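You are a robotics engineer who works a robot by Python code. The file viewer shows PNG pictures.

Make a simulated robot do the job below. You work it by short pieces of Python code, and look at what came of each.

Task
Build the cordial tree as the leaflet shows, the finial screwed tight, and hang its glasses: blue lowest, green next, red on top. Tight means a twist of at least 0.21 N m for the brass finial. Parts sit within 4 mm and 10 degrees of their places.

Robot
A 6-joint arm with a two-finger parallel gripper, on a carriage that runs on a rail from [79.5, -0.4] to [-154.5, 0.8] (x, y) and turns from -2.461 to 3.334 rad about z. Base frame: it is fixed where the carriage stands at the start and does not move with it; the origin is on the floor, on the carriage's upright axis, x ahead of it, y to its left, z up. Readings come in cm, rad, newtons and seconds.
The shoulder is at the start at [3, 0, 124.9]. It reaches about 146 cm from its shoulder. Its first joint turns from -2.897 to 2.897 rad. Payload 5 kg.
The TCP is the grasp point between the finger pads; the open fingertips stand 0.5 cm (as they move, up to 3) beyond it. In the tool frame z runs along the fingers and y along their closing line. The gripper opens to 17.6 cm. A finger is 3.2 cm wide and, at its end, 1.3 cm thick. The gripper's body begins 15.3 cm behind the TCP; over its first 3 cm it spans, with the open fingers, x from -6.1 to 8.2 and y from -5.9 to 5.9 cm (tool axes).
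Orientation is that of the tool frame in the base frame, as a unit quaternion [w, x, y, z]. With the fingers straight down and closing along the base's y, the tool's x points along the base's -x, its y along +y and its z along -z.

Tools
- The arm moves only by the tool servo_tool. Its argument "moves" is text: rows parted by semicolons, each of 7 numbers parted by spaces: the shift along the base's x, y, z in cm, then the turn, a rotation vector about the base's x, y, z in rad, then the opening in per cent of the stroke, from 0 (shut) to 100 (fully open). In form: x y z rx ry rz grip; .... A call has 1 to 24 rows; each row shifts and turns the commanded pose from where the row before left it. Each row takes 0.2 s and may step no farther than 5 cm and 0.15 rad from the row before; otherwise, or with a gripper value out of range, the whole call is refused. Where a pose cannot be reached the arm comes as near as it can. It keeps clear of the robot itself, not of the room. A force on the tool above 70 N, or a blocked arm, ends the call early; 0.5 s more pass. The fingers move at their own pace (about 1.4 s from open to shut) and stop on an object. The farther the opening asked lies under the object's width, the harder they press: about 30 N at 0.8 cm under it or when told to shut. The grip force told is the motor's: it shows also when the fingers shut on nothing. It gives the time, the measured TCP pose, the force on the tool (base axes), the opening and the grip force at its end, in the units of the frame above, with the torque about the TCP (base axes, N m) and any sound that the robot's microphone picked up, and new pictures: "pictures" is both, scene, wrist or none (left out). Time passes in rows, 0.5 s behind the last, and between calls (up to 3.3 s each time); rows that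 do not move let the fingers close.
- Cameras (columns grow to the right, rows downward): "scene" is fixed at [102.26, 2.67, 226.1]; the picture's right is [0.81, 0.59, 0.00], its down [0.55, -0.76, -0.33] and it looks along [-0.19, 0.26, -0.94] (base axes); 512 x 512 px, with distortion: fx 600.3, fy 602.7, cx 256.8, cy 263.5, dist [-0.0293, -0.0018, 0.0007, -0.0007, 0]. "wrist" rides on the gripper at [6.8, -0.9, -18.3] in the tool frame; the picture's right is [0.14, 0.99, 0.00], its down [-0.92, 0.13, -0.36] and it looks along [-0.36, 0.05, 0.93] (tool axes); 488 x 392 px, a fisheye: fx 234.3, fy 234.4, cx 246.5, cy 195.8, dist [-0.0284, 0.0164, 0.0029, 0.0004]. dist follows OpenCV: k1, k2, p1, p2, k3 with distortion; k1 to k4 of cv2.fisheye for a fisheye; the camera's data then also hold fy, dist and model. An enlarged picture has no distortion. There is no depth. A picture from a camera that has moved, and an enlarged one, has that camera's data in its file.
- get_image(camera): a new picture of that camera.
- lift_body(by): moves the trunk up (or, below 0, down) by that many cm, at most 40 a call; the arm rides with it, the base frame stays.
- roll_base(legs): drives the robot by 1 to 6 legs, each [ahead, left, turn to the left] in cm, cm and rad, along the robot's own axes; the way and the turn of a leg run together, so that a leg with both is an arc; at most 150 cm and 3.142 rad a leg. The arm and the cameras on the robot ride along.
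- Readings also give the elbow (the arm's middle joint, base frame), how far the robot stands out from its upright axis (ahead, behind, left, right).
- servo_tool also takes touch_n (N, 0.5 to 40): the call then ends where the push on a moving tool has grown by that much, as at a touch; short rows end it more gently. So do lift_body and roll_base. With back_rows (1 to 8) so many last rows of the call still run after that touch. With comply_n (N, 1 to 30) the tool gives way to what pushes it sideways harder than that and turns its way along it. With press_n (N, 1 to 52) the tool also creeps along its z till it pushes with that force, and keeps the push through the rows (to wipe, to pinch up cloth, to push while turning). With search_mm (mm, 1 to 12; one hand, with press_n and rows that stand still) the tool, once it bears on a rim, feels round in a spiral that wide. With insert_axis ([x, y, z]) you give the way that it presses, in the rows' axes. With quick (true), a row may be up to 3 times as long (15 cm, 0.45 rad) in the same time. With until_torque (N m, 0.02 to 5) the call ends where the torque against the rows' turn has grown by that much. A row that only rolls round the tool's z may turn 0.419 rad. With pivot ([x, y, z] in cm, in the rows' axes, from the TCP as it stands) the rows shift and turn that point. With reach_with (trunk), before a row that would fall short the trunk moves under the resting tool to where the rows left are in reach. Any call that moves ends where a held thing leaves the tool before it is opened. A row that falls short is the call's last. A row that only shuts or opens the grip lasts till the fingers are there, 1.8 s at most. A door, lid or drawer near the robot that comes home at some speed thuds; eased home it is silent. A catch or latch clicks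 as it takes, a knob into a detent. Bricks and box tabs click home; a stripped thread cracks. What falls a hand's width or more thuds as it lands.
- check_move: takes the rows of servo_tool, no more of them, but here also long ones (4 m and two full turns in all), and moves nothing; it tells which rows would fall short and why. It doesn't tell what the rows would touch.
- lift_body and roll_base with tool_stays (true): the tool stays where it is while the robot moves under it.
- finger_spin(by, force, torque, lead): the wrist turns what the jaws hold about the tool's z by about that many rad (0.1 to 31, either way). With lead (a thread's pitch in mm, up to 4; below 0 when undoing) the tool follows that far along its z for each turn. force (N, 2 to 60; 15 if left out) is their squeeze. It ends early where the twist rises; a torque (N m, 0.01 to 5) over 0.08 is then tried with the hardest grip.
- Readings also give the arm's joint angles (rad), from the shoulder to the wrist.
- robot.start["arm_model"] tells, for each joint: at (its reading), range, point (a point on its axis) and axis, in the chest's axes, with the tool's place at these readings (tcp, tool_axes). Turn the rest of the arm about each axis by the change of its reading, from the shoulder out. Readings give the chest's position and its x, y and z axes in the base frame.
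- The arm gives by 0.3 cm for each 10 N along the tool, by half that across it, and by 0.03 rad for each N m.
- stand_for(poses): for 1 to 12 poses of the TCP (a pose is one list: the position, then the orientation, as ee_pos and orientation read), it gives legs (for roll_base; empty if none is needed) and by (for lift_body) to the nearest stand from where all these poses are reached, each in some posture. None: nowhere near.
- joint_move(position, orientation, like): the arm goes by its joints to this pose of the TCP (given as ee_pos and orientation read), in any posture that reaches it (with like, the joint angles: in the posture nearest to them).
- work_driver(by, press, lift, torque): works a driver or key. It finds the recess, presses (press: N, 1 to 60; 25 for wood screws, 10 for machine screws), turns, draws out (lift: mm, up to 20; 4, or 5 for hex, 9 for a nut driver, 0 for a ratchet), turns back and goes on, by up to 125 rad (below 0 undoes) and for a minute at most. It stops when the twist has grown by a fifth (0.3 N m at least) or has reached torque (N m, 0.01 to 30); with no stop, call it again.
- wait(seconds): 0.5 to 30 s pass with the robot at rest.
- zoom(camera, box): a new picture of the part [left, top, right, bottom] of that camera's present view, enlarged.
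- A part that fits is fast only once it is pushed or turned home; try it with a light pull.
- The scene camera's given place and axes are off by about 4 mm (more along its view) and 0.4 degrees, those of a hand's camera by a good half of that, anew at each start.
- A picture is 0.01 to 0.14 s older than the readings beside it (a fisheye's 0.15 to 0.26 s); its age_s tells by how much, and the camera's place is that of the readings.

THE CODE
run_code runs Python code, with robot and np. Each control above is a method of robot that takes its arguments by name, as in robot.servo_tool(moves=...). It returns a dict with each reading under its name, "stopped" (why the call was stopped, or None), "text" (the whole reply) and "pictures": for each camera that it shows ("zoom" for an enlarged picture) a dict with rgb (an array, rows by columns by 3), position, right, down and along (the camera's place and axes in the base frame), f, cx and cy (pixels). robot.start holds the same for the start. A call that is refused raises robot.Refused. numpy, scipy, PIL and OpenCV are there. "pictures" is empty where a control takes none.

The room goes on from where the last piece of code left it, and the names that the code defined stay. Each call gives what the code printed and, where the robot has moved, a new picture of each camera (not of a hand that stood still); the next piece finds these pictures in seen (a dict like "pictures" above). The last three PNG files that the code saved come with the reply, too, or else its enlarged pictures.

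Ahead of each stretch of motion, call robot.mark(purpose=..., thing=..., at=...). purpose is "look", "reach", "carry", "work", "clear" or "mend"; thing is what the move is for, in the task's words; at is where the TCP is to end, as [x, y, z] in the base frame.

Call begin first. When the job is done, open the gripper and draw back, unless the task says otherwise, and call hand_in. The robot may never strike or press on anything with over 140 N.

Request:
begin()

```text
The code runs in /workdir/runs/start0.
clock: 0.0
ee_pos: [67.54, -11.16, 111.39]
orientation: [-0.001, 0.0, 1.0, 0.0]
force: [-0.6, 0.0, -0.6]
ft_torque: [0.02, -0.03, 0.03]
finger_gap: 17.58
finger_force: 0.0
joint angles: [0.171, 0.487, 0.0, 2.032, 0.0, 0.623, -0.171]
elbow: [36.83, -5.85, 180.35]
trunk travel left (down, up): [-21.6, 13.4]
robot x, y, heading: [-0.12, 0.05, -0.0]
stands out: [102.6, 177.5, 38.6, 24.7]
chest position: [0.02, -0.0, 124.81]
chest axes: [[1.0, 0.0, 0.0], [0.0, 1.0, 0.0], [0.0, 0.0, 1.0]]
at 0 s; pictures: scene, wrist
```

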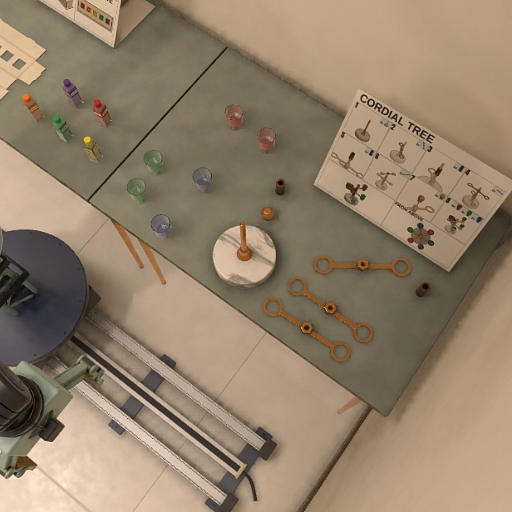

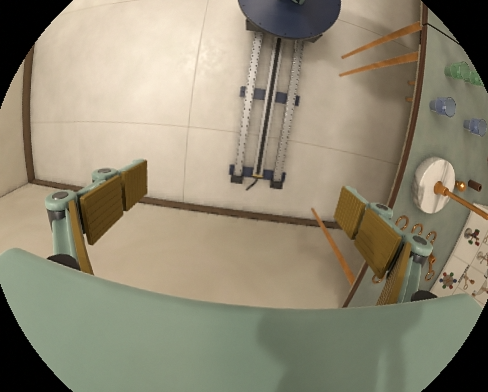

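```python
import json
print(robot.start.keys())
print(robot.start['arm_model'])
for k,v in robot.start['pictures'].items():
    print(k,{a:b for a,b in v.items() if a!='rgb'})
from PIL import Image
def Z(cam,box,name):
    r=robot.zoom(camera=cam,box=box)
    p=r['pictures']['zoom']
    Image.fromarray(p['rgb']).save(name+'.png')
    print(name,p['rgb'].shape,{a:b for a,b in p.items() if a!='rgb'})
    return p
zl=Z('scene',[310,80,512,282],'leaf')
za=Z('scene',[245,220,445,380],'arms')
zg=Z('scene',[110,90,300,280],'glasses')
```

```text
dict_keys(['stopped', 'text', 'clock', 'ee_pos', 'orientation', 'force', 'ft_torque', 'finger_gap', 'finger_force', 'joint angles', 'elbow', 'trunk travel left (down, up)', 'robot x, y, heading', 'stands out', 'chest position', 'chest axes', 'pictures', 'arm_model'])
{'at': [0.17122, 0.48695, 0.0, 2.03174, -0.00017, 0.62291, -0.17122], 'range': [[-2.86234, 2.86234], [-1.46608, 2.05949], [0.0, 0.0], [0.03491, 2.56563], [-2.86234, 2.86234], [-2.00713, 2.00713], [-3.00197, 3.00197]], 'point': [[3.0, 0.0, -17.8], [3.0, 0.0, 0.0], [11.99, -1.55, 17.22], [36.87, -5.86, 55.3], [49.13, -7.98, 45.7], [67.52, -11.16, 19.73], [67.52, -11.16, 12.73]], 'axis': [[0.0, 0.0, -1.0], [0.1704, 0.9854, 0.0], [0.0, 0.0, 0.0], [0.1704, 0.9854, 0.0], [0.5749, -0.0994, -0.8122], [0.1703, 0.9854, -0.0001], [0.0, -0.0001, -1.0]], 'slides': [False, False, False, False, False, False, False], 'tcp': [67.52, -11.16, -13.57], 'tool_axes': [[-1.0, -0.0001, 0.0], [-0.0001, 1.0, -0.0001], [0.0, -0.0001, -1.0]]}
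scene {'position': array([102.26,   2.67, 226.1 ]), 'right': array([0.8095, 0.5872, 0.    ]), 'down': array([ 0.5548, -0.7649, -0.3273]), 'along': array([-0.1922,  0.2649, -0.9449]), 'f': 600.3, 'cx': 256.8, 'cy': 263.5, 'fy': 602.7, 'dist': array([-0.0293, -0.0018,  0.0007, -0.0007,  0.    ]), 'model': 'radial', 'age_s': 0.105}
wrist {'position': array([ 60.78, -11.96, 129.53]), 'right': array([-1.380e-01,  9.904e-01, -3.000e-04]), 'down': array([0.9225, 0.1286, 0.364 ]), 'along': array([ 0.3606,  0.0499, -0.9314]), 'f': 234.3, 'cx': 246.5, 'cy': 195.8, 'fy': 234.4, 'dist': array([-0.0284,  0.0164,  0.0029,  0.0004]), 'model': 'fisheye', 'age_s': 0.168}
leaf (512, 512, 3) {'position': array([102.26,   2.67, 226.1 ]), 'right': array([0.8095, 0.5872, 0.    ]), 'down': array([ 0.5548, -0.7649, -0.3273]), 'along': array([-0.1922,  0.2649, -0.9449]), 'f': 1502.9, 'cx': -133.3, 'cy': 463.9, 'age_s': 0.105}
arms (512, 512, 3) {'position': array([102.26,   2.67, 226.1 ]), 'right': array([0.8095, 0.5872, 0.    ]), 'down': array([ 0.5548, -0.7649, -0.3273]), 'along': array([-0.1922,  0.2649, -0.9449]), 'f': 1529.8, 'cx': 30.1, 'cy': 162.9, 'age_s': 0.105}
glasses (512, 512, 3) {'position': array([102.26,   2.67, 226.1 ]), 'right': array([0.8095, 0.5872, 0.    ]), 'down': array([ 0.5548, -0.7649, -0.3273]), 'along': array([-0.1922,  0.2649, -0.9449]), 'f': 1611.3, 'cx': 395.5, 'cy': 466.8, 'age_s': 0.105}
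at 0 s; pictures: leaf.png, arms.png, glasses.png
```

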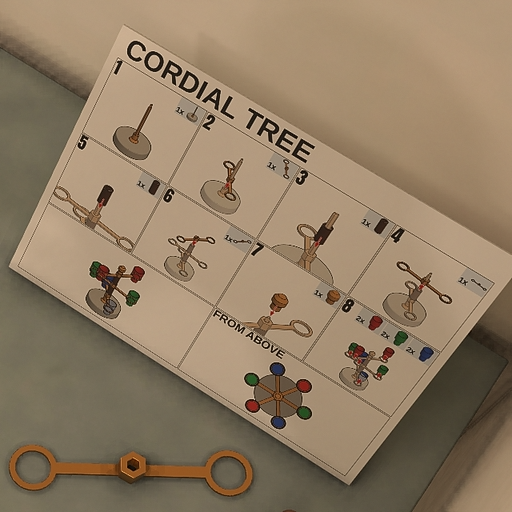

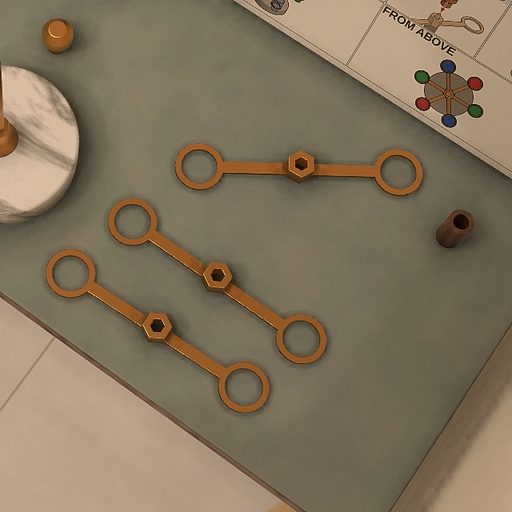

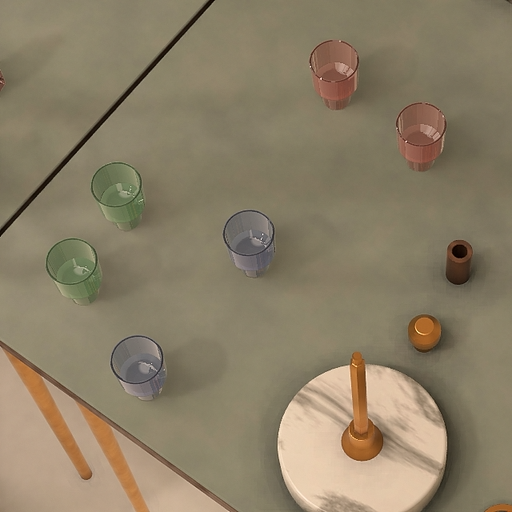

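```python
import cv2
def Zr(cam,box,name,rot=0,scale=2):
    r=robot.zoom(camera=cam,box=box)
    p=r['pictures']['zoom']
    im=Image.fromarray(p['rgb']).resize((512*scale,512*scale),Image.LANCZOS).rotate(rot,Image.BICUBIC)
    im.save(name+'.png')
    return p
a=Zr('scene',[335,100,420,185],'l1',rot=30)
b=Zr('scene',[410,140,500,230],'l2',rot=30)
c=Zr('scene',[320,140,410,230],'l3',rot=30)
```

```text
at 0 s; pictures: l1.png, l2.png, l3.png
```

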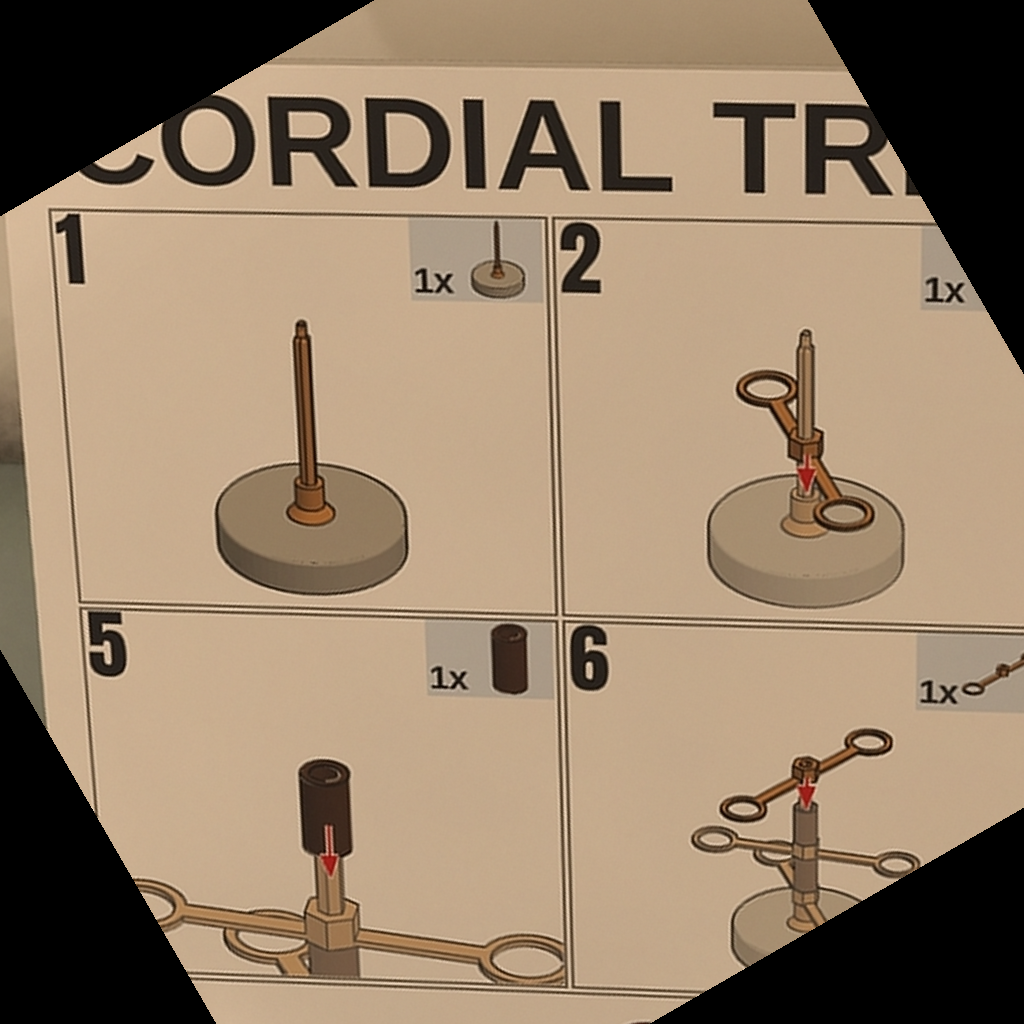

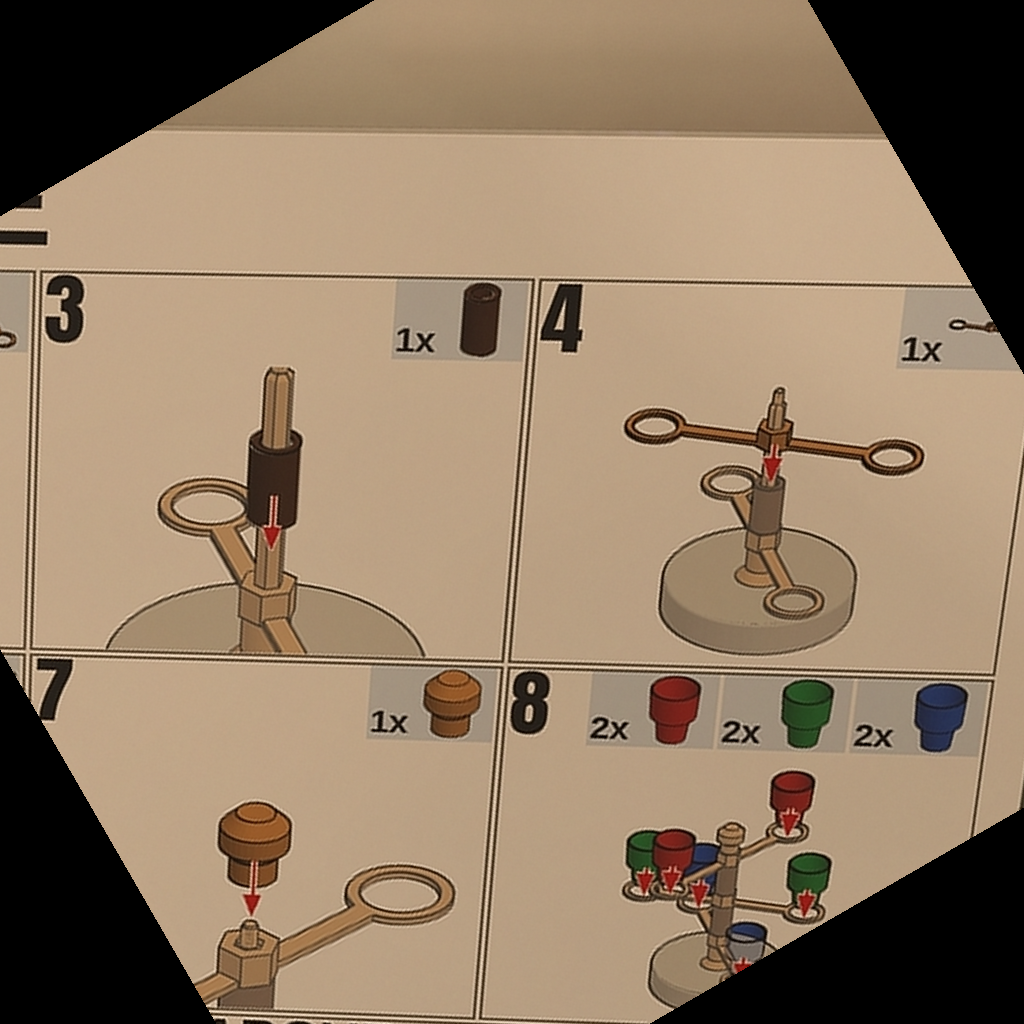

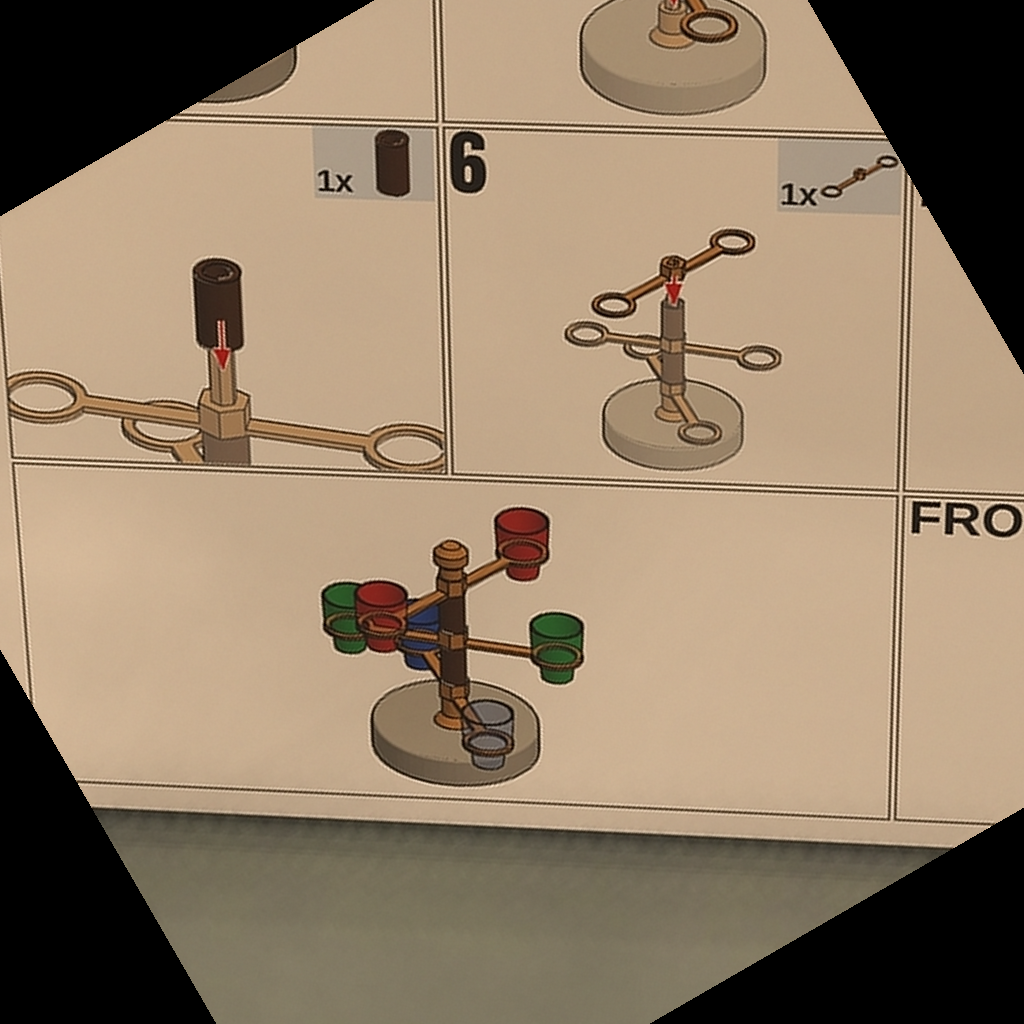

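```python
a=Zr('scene',[390,180,475,265],'l4',rot=30)
b=Zr('scene',[202,205,287,290],'base',rot=0)
c=Zr('scene',[235,155,320,240],'fin',rot=0)
```

```text
at 0 s; pictures: l4.png, base.png, fin.png
```

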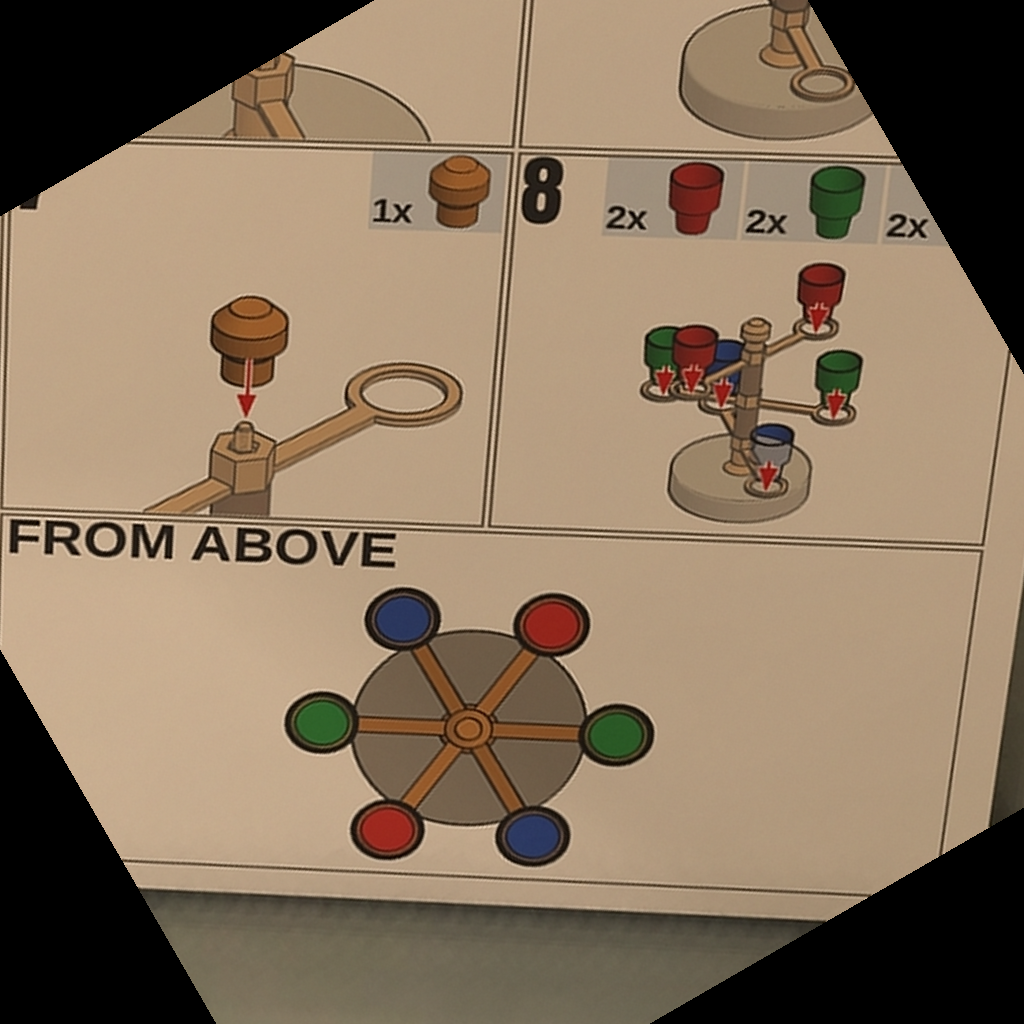

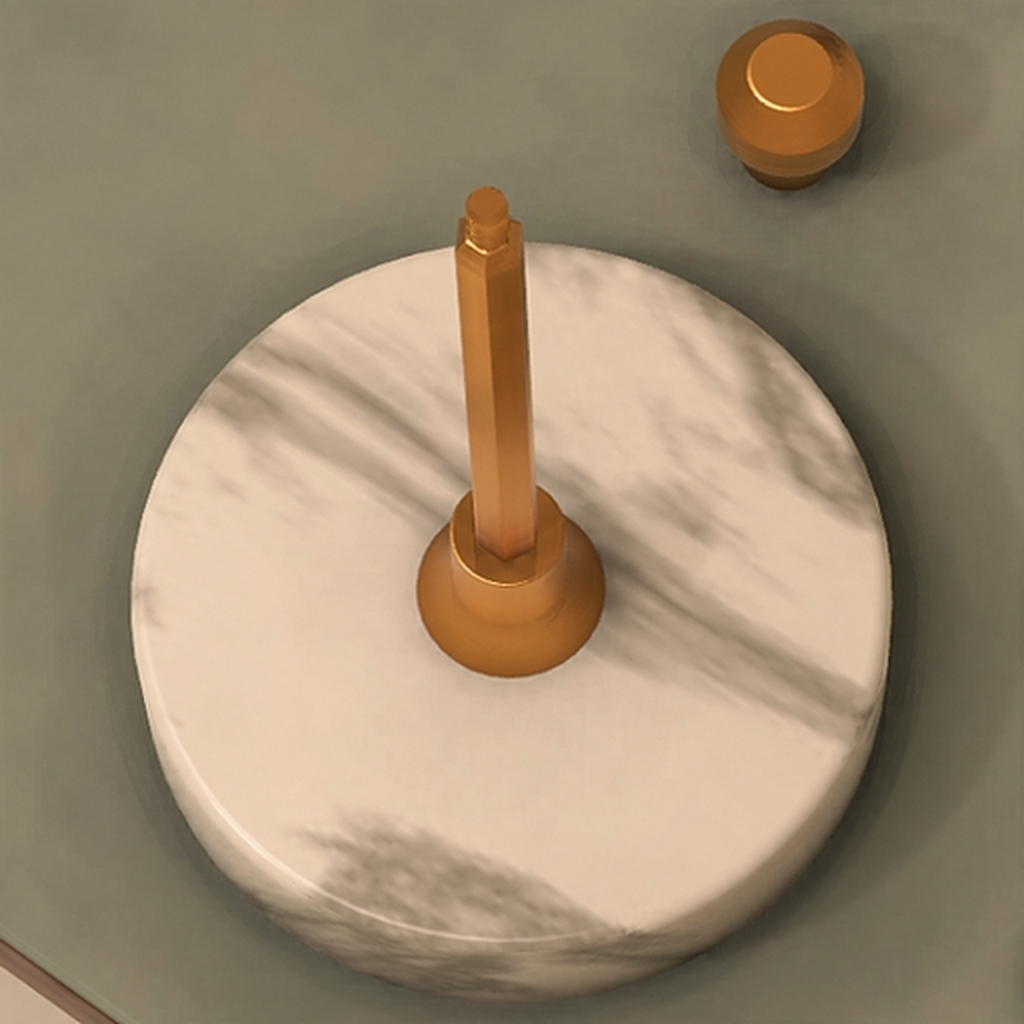

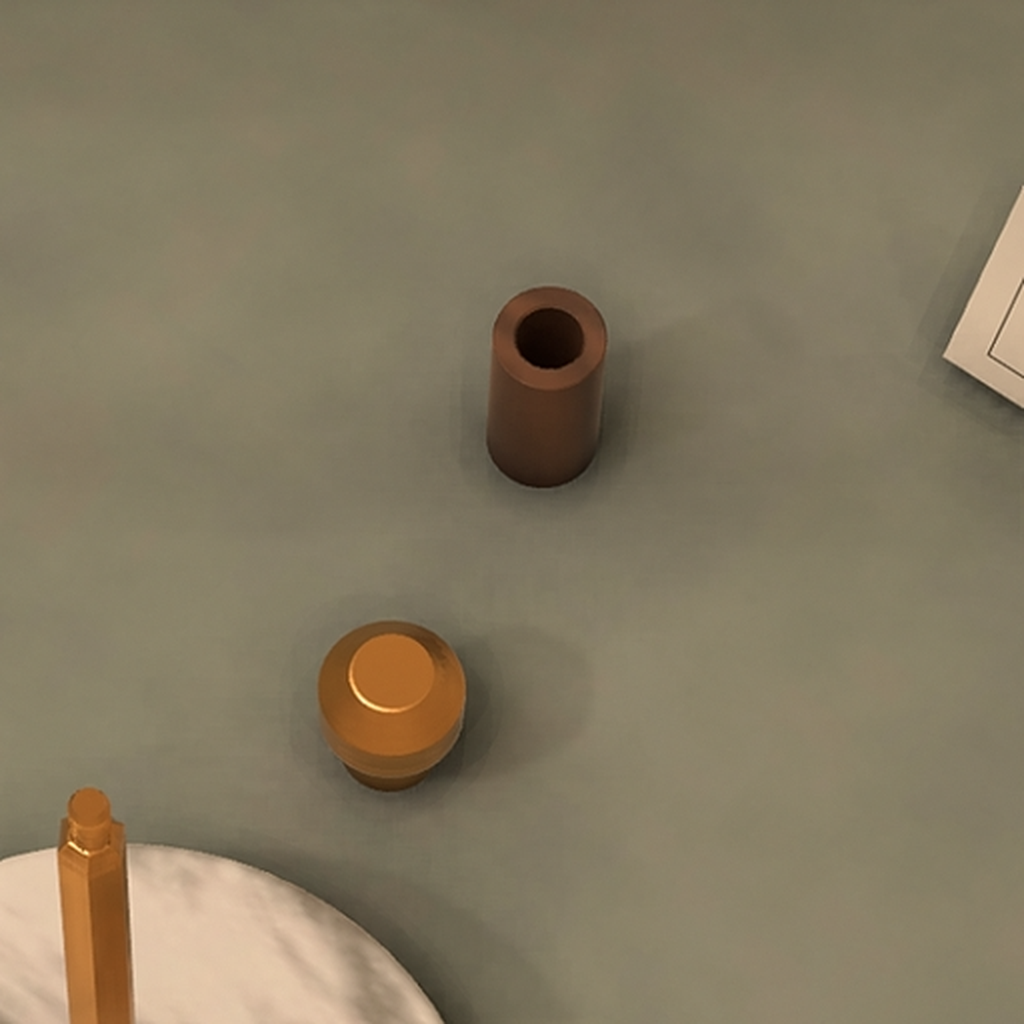

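```python
zA=Zr('scene',[255,280,360,385],'armA',rot=0)
zB=Zr('scene',[280,255,385,360],'armB',rot=0)
zC=Zr('scene',[308,213,418,323],'armC',rot=0)
```

```text
at 0 s; pictures: armA.png, armB.png, armC.png
```

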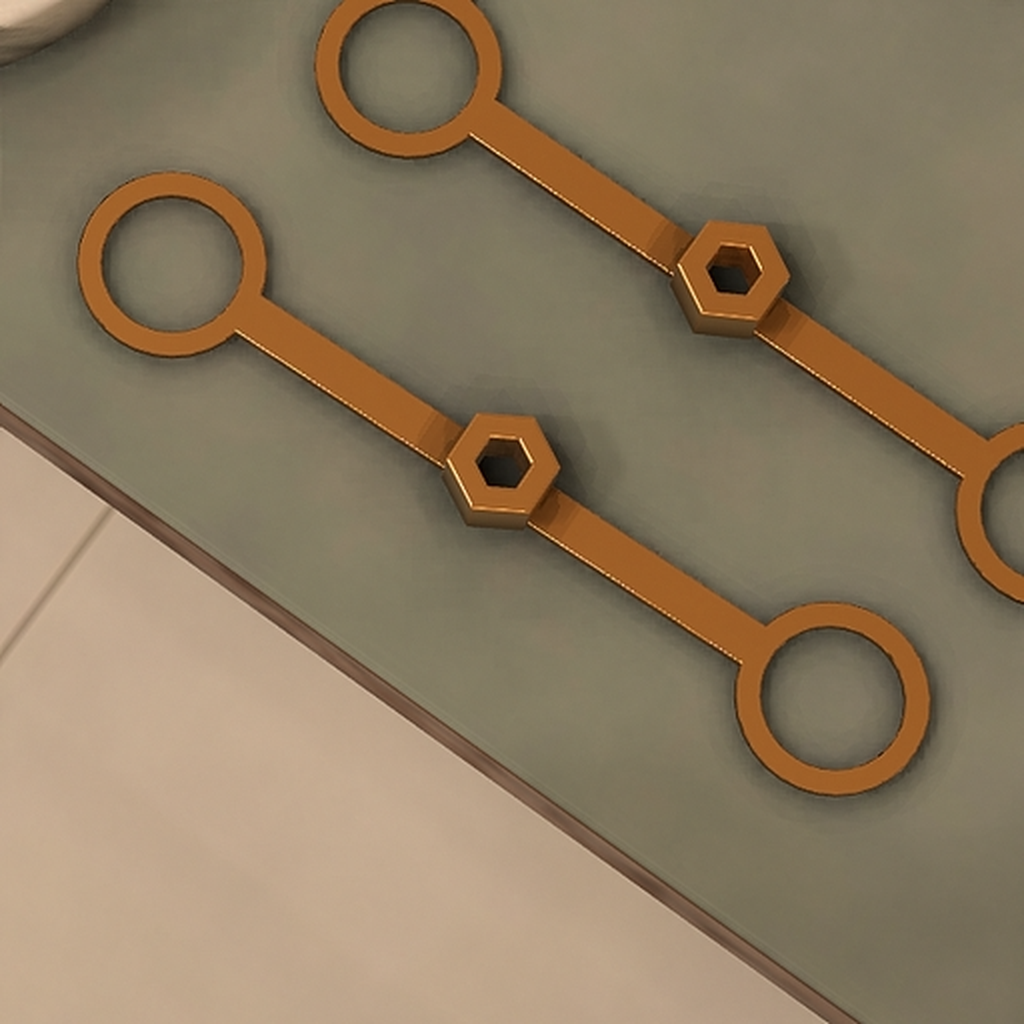

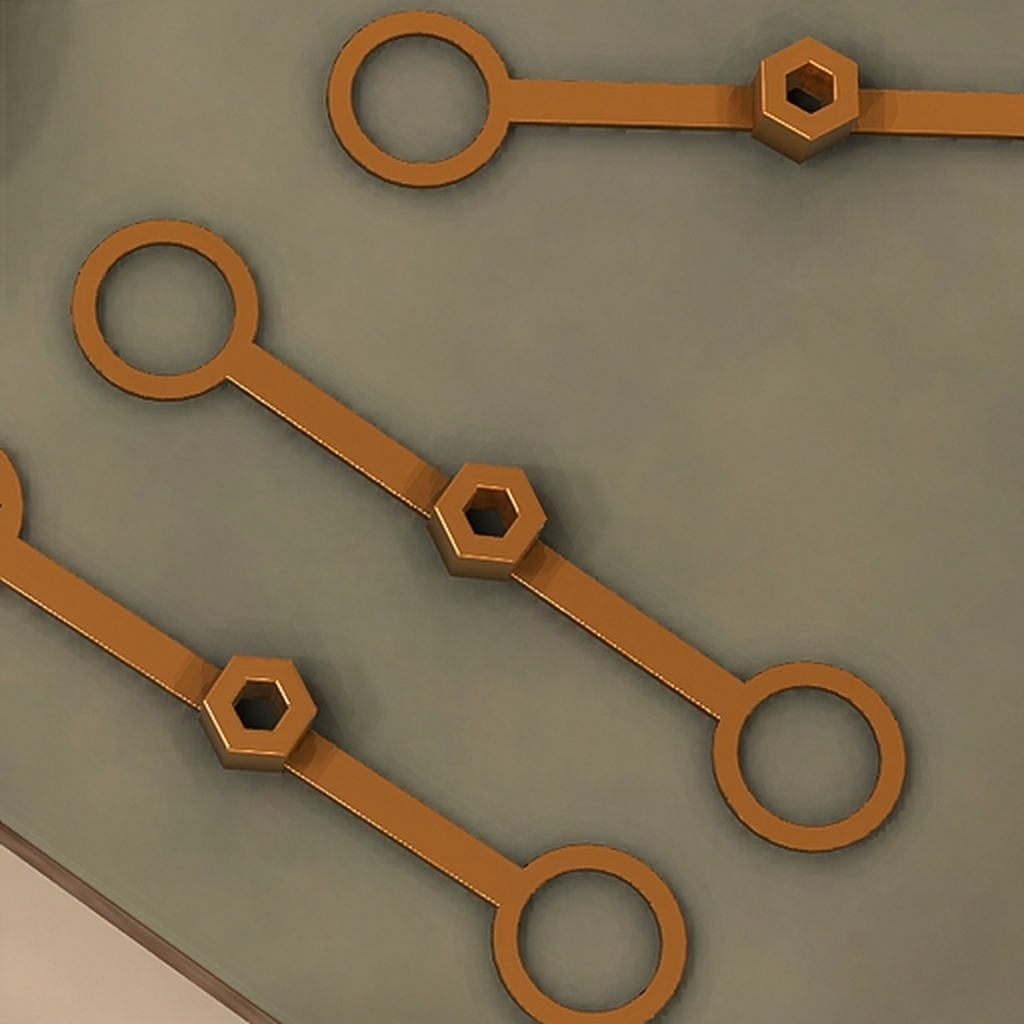

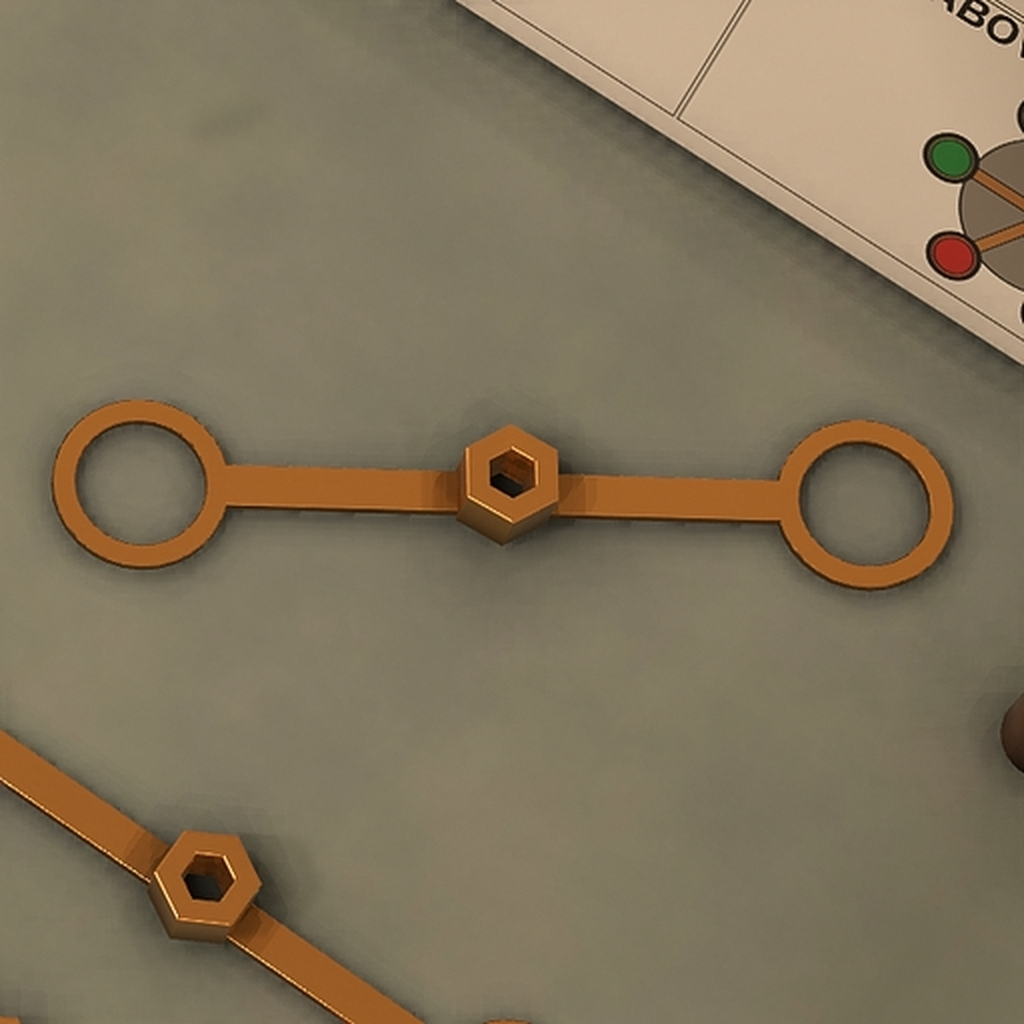

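```python
def ZS(cam,box,name,scale=2):
    r=robot.zoom(camera=cam,box=box)
    p=r['pictures']['zoom']
    h,w=p['rgb'].shape[:2]
    Image.fromarray(p['rgb']).resize((w*scale,h*scale),Image.LANCZOS).save(name+'.png')
    print(name,p['rgb'].shape,{a:(np.round(b,4) if not isinstance(b,str) else b) for a,b in p.items() if a!='rgb'})
    return p
w1=ZS('wrist',[400,140,488,228],'w1')
w2=ZS('wrist',[400,50,488,138],'w2')
w3=ZS('wrist',[370,200,470,300],'w3')
```

```text
w1 (488, 488, 3) {'position': array([ 60.78, -11.96, 129.53]), 'right': array([-1.380e-01,  9.904e-01, -3.000e-04]), 'down': array([0.9225, 0.1286, 0.364 ]), 'along': array([ 0.3606,  0.0499, -0.9314]), 'f': np.float64(498.7), 'cx': np.float64(-388.7), 'cy': np.float64(288.0), 'age_s': np.float64(0.168)}
w2 (488, 488, 3) {'position': array([ 60.78, -11.96, 129.53]), 'right': array([-1.380e-01,  9.904e-01, -3.000e-04]), 'down': array([0.9225, 0.1286, 0.364 ]), 'along': array([ 0.3606,  0.0499, -0.9314]), 'f': np.float64(264.7), 'cx': np.float64(-79.9), 'cy': np.float64(567.5), 'age_s': np.float64(0.168)}
w3 (488, 488, 3) {'position': array([ 60.78, -11.96, 129.53]), 'right': array([-1.380e-01,  9.904e-01, -3.000e-04]), 'down': array([0.9225, 0.1286, 0.364 ]), 'along': array([ 0.3606,  0.0499, -0.9314]), 'f': np.float64(474.7), 'cx': np.float64(-278.7), 'cy': np.float64(60.4), 'age_s': np.float64(0.168)}
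at 0 s; pictures: w1.png, w2.png, w3.png
```

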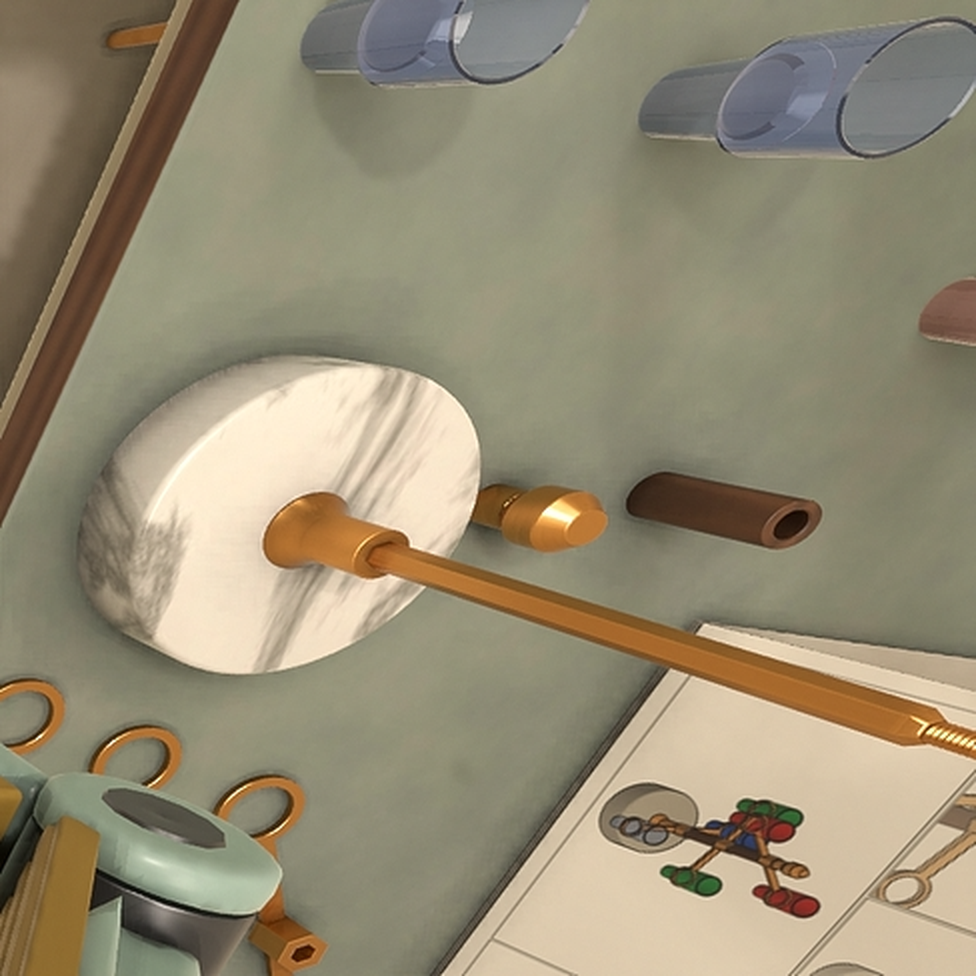

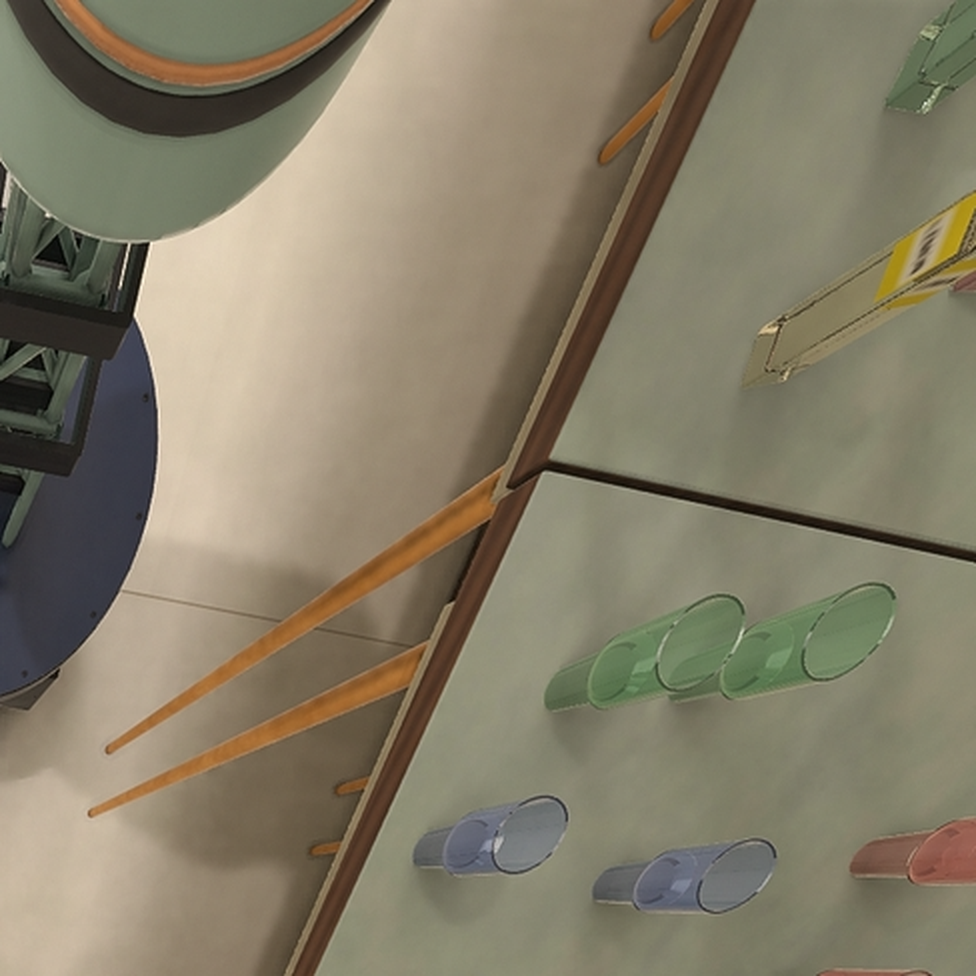

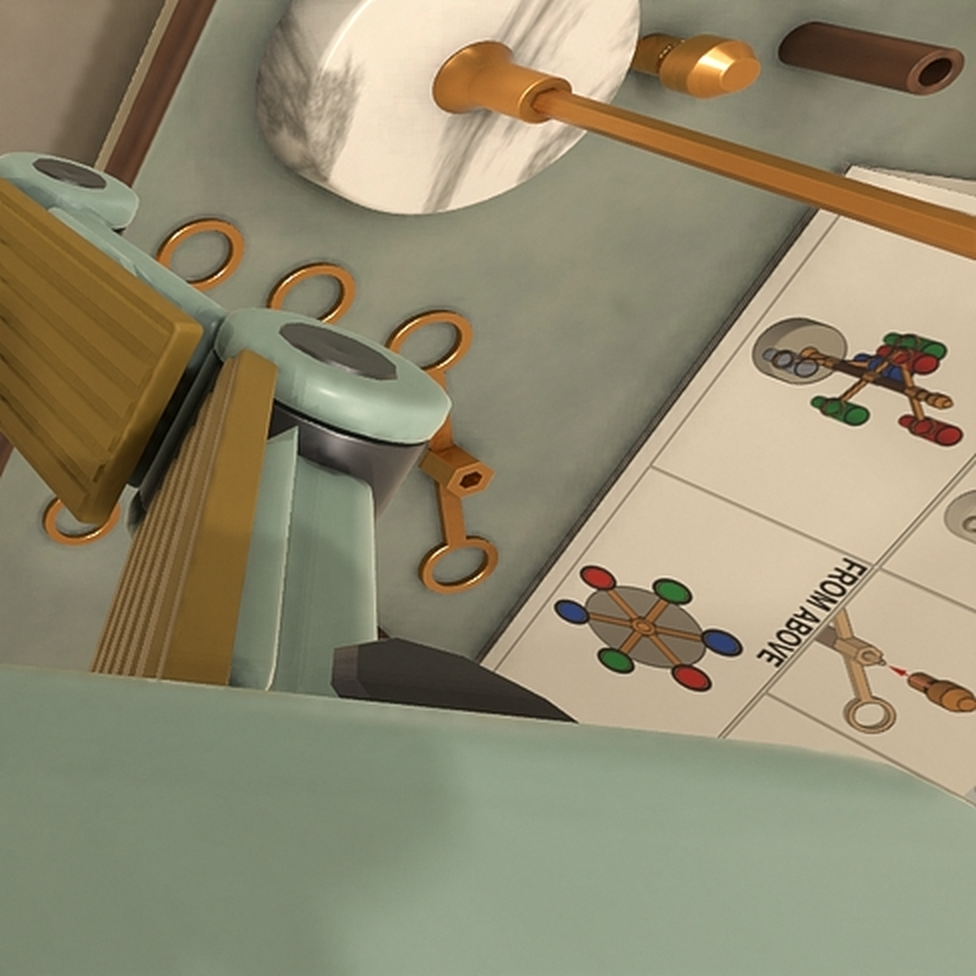

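```python
def ray(p,u,v,s=2):
    u=(u+0.5)/s-0.5; v=(v+0.5)/s-0.5
    d=p['right']*(u-p['cx'])/p['f']+p['down']*(v-p['cy'])/p.get('fy',p['f'])+p['along']
    return np.array(p['position'],float),d/np.linalg.norm(d)
def tri(*rays):
    A=np.zeros((3,3));bb=np.zeros(3)
    for o,d in rays:
        M=np.eye(3)-np.outer(d,d);A+=M;bb+=M@o
    X=np.linalg.solve(A,bb)
    return np.round(X,2),[round(float(np.linalg.norm(np.cross(X-o,d))),2) for o,d in rays]
def onz(r,z):
    o,d=r;return o+d*(z-o[2])/d[2]
def proj(p,X,s=2):
    X=np.array(X,float)-p['position']
    z=X@p['along'];u=X@p['right']/z*p['f']+p['cx'];v=X@p['down']/z*p.get('fy',p['f'])+p['cy']
    return np.stack([(u+0.5)*s-0.5,(v+0.5)*s-0.5],-1)
zbase=b;zfin=c
print('finial top',tri(ray(zfin,391,672),ray(w1,590,524)))
print('spacer top',tri(ray(zfin,550,338),ray(w1,792,524)))
print('hex top',tri(ray(zbase,488,230),ray(w1,925,731)))
print('collar top',tri(ray(zbase,506,533),ray(w1,386,555)))
print('ringA1',tri(ray(zA,172,263),ray(w3,203,254)))
print('ringB1',tri(ray(zB,165,309),ray(w3,312,297)))
print('ringC1',tri(ray(zC,141,483),ray(w3,430,342)))
print('ringC2',tri(ray(zC,866,503),ray(w3,459,563)))
print('hubC',tri(ray(zC,513,472),ray(w3,471,480)))
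print('blue1 rim',tri(ray(zg,138,360,1),ray(w2,531,835)))
print('blue2 rim',tri(ray(zg,249,234,1),ray(w2,737,875)))
print('green1 rim',tri(ray(zg,72,262,1),ray(w2,701,642)))
print('green2 rim',tri(ray(zg,117,185,1),ray(w2,849,631)))
```

```text
finial top (array([66.85, 56.08, 83.26]), [0.11, 0.11])
spacer top (array([65.34, 64.18, 84.28]), [0.05, 0.05])
hex top (array([ 69.08,  43.02, 102.22]), [0.08, 0.08])
collar top (array([69.05, 42.96, 86.56]), [0.06, 0.06])
ringA1 (array([82.37, 36.84, 79.51]), [0.09, 0.09])
ringB1 (array([84.3 , 44.82, 79.42]), [0.06, 0.06])
ringC1 (array([86.42, 53.67, 79.35]), [0.1, 0.1])
ringC2 (array([103.13,  65.04,  79.29]), [0.07, 0.07])
hubC (array([94.82, 59.24, 81.23]), [0.0, 0.0])
blue1 rim (array([47.83, 36.3 , 86.16]), [0.11, 0.11])
blue2 rim (array([48.16, 52.91, 86.14]), [0.15, 0.15])
green1 rim (array([36.24, 40.51, 86.16]), [0.13, 0.13])
green2 rim (array([34.42, 49.54, 86.12]), [0.15, 0.15])
at 0 s; pictures: none, as the robot has not moved
```

```python
zp=ZS('scene',[232,217,256,241],'posttop')
zq=ZS('scene',[232,238,256,262],'postfoot')
zr=ZS('scene',[0,200,312,512],'robot')
sc=robot.start['pictures']['scene']
def ray0(p,u,v):
    K=np.array([[p['f'],0,p['cx']],[0,p['fy'],p['cy']],[0,0,1]])
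    pt=np.array([[[u,v]]],float)
    if p['model']=='fisheye': q=cv2.fisheye.undistortPoints(pt,K,np.array(p['dist']))[0,0]
    else: q=cv2.undistortPoints(pt,K,np.array(p['dist']))[0,0]
    d=p['right']*q[0]+p['down']*q[1]+p['along']
    return np.array(p['position'],float),d/np.linalg.norm(d)
for n,(u,v) in dict(edge1=(90,200),edge2=(387,416),leafL=(314,185),leafR=(449,270),sp2=(421,293),red1=(236,127),red2=(267,150),yellow=(97,160)).items():
    print(n,onz(ray0(sc,u,v),79.2).round(1))
```

```text
posttop (512, 512, 3) {'position': array([102.26,   2.67, 226.1 ]), 'right': array([0.8095, 0.5872, 0.    ]), 'down': array([ 0.5548, -0.7649, -0.3273]), 'along': array([-0.1922,  0.2649, -0.9449]), 'f': np.float64(9216.6), 'cx': np.float64(452.4), 'cy': np.float64(783.9), 'age_s': np.float64(0.105)}
postfoot (512, 512, 3) {'position': array([102.26,   2.67, 226.1 ]), 'right': array([0.8095, 0.5872, 0.    ]), 'down': array([ 0.5548, -0.7649, -0.3273]), 'along': array([-0.1922,  0.2649, -0.9449]), 'f': np.float64(9216.6), 'cx': np.float64(452.4), 'cy': np.float64(462.6), 'age_s': np.float64(0.105)}
robot (512, 512, 3) {'position': array([102.26,   2.67, 226.1 ]), 'right': array([0.8095, 0.5872, 0.    ]), 'down': array([ 0.5548, -0.7649, -0.3273]), 'along': array([-0.1922,  0.2649, -0.9449]), 'f': np.float64(976.9), 'cx': np.float64(421.6), 'cy': np.float64(104.5), 'age_s': np.float64(0.105)}
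edge1 [25.4 32.1 79.2]
edge2 [120.1  31.1  79.2]
leafL [71.8 71.2 79.2]
leafR [113.7  71.7  79.2]
sp2 [111.   62.1  79.2]
red1 [43.9 73.2 79.2]
red2 [55.2 72.4 79.2]
yellow [19.  42.3 79.2]
at 0 s; pictures: posttop.png, postfoot.png, robot.png
```

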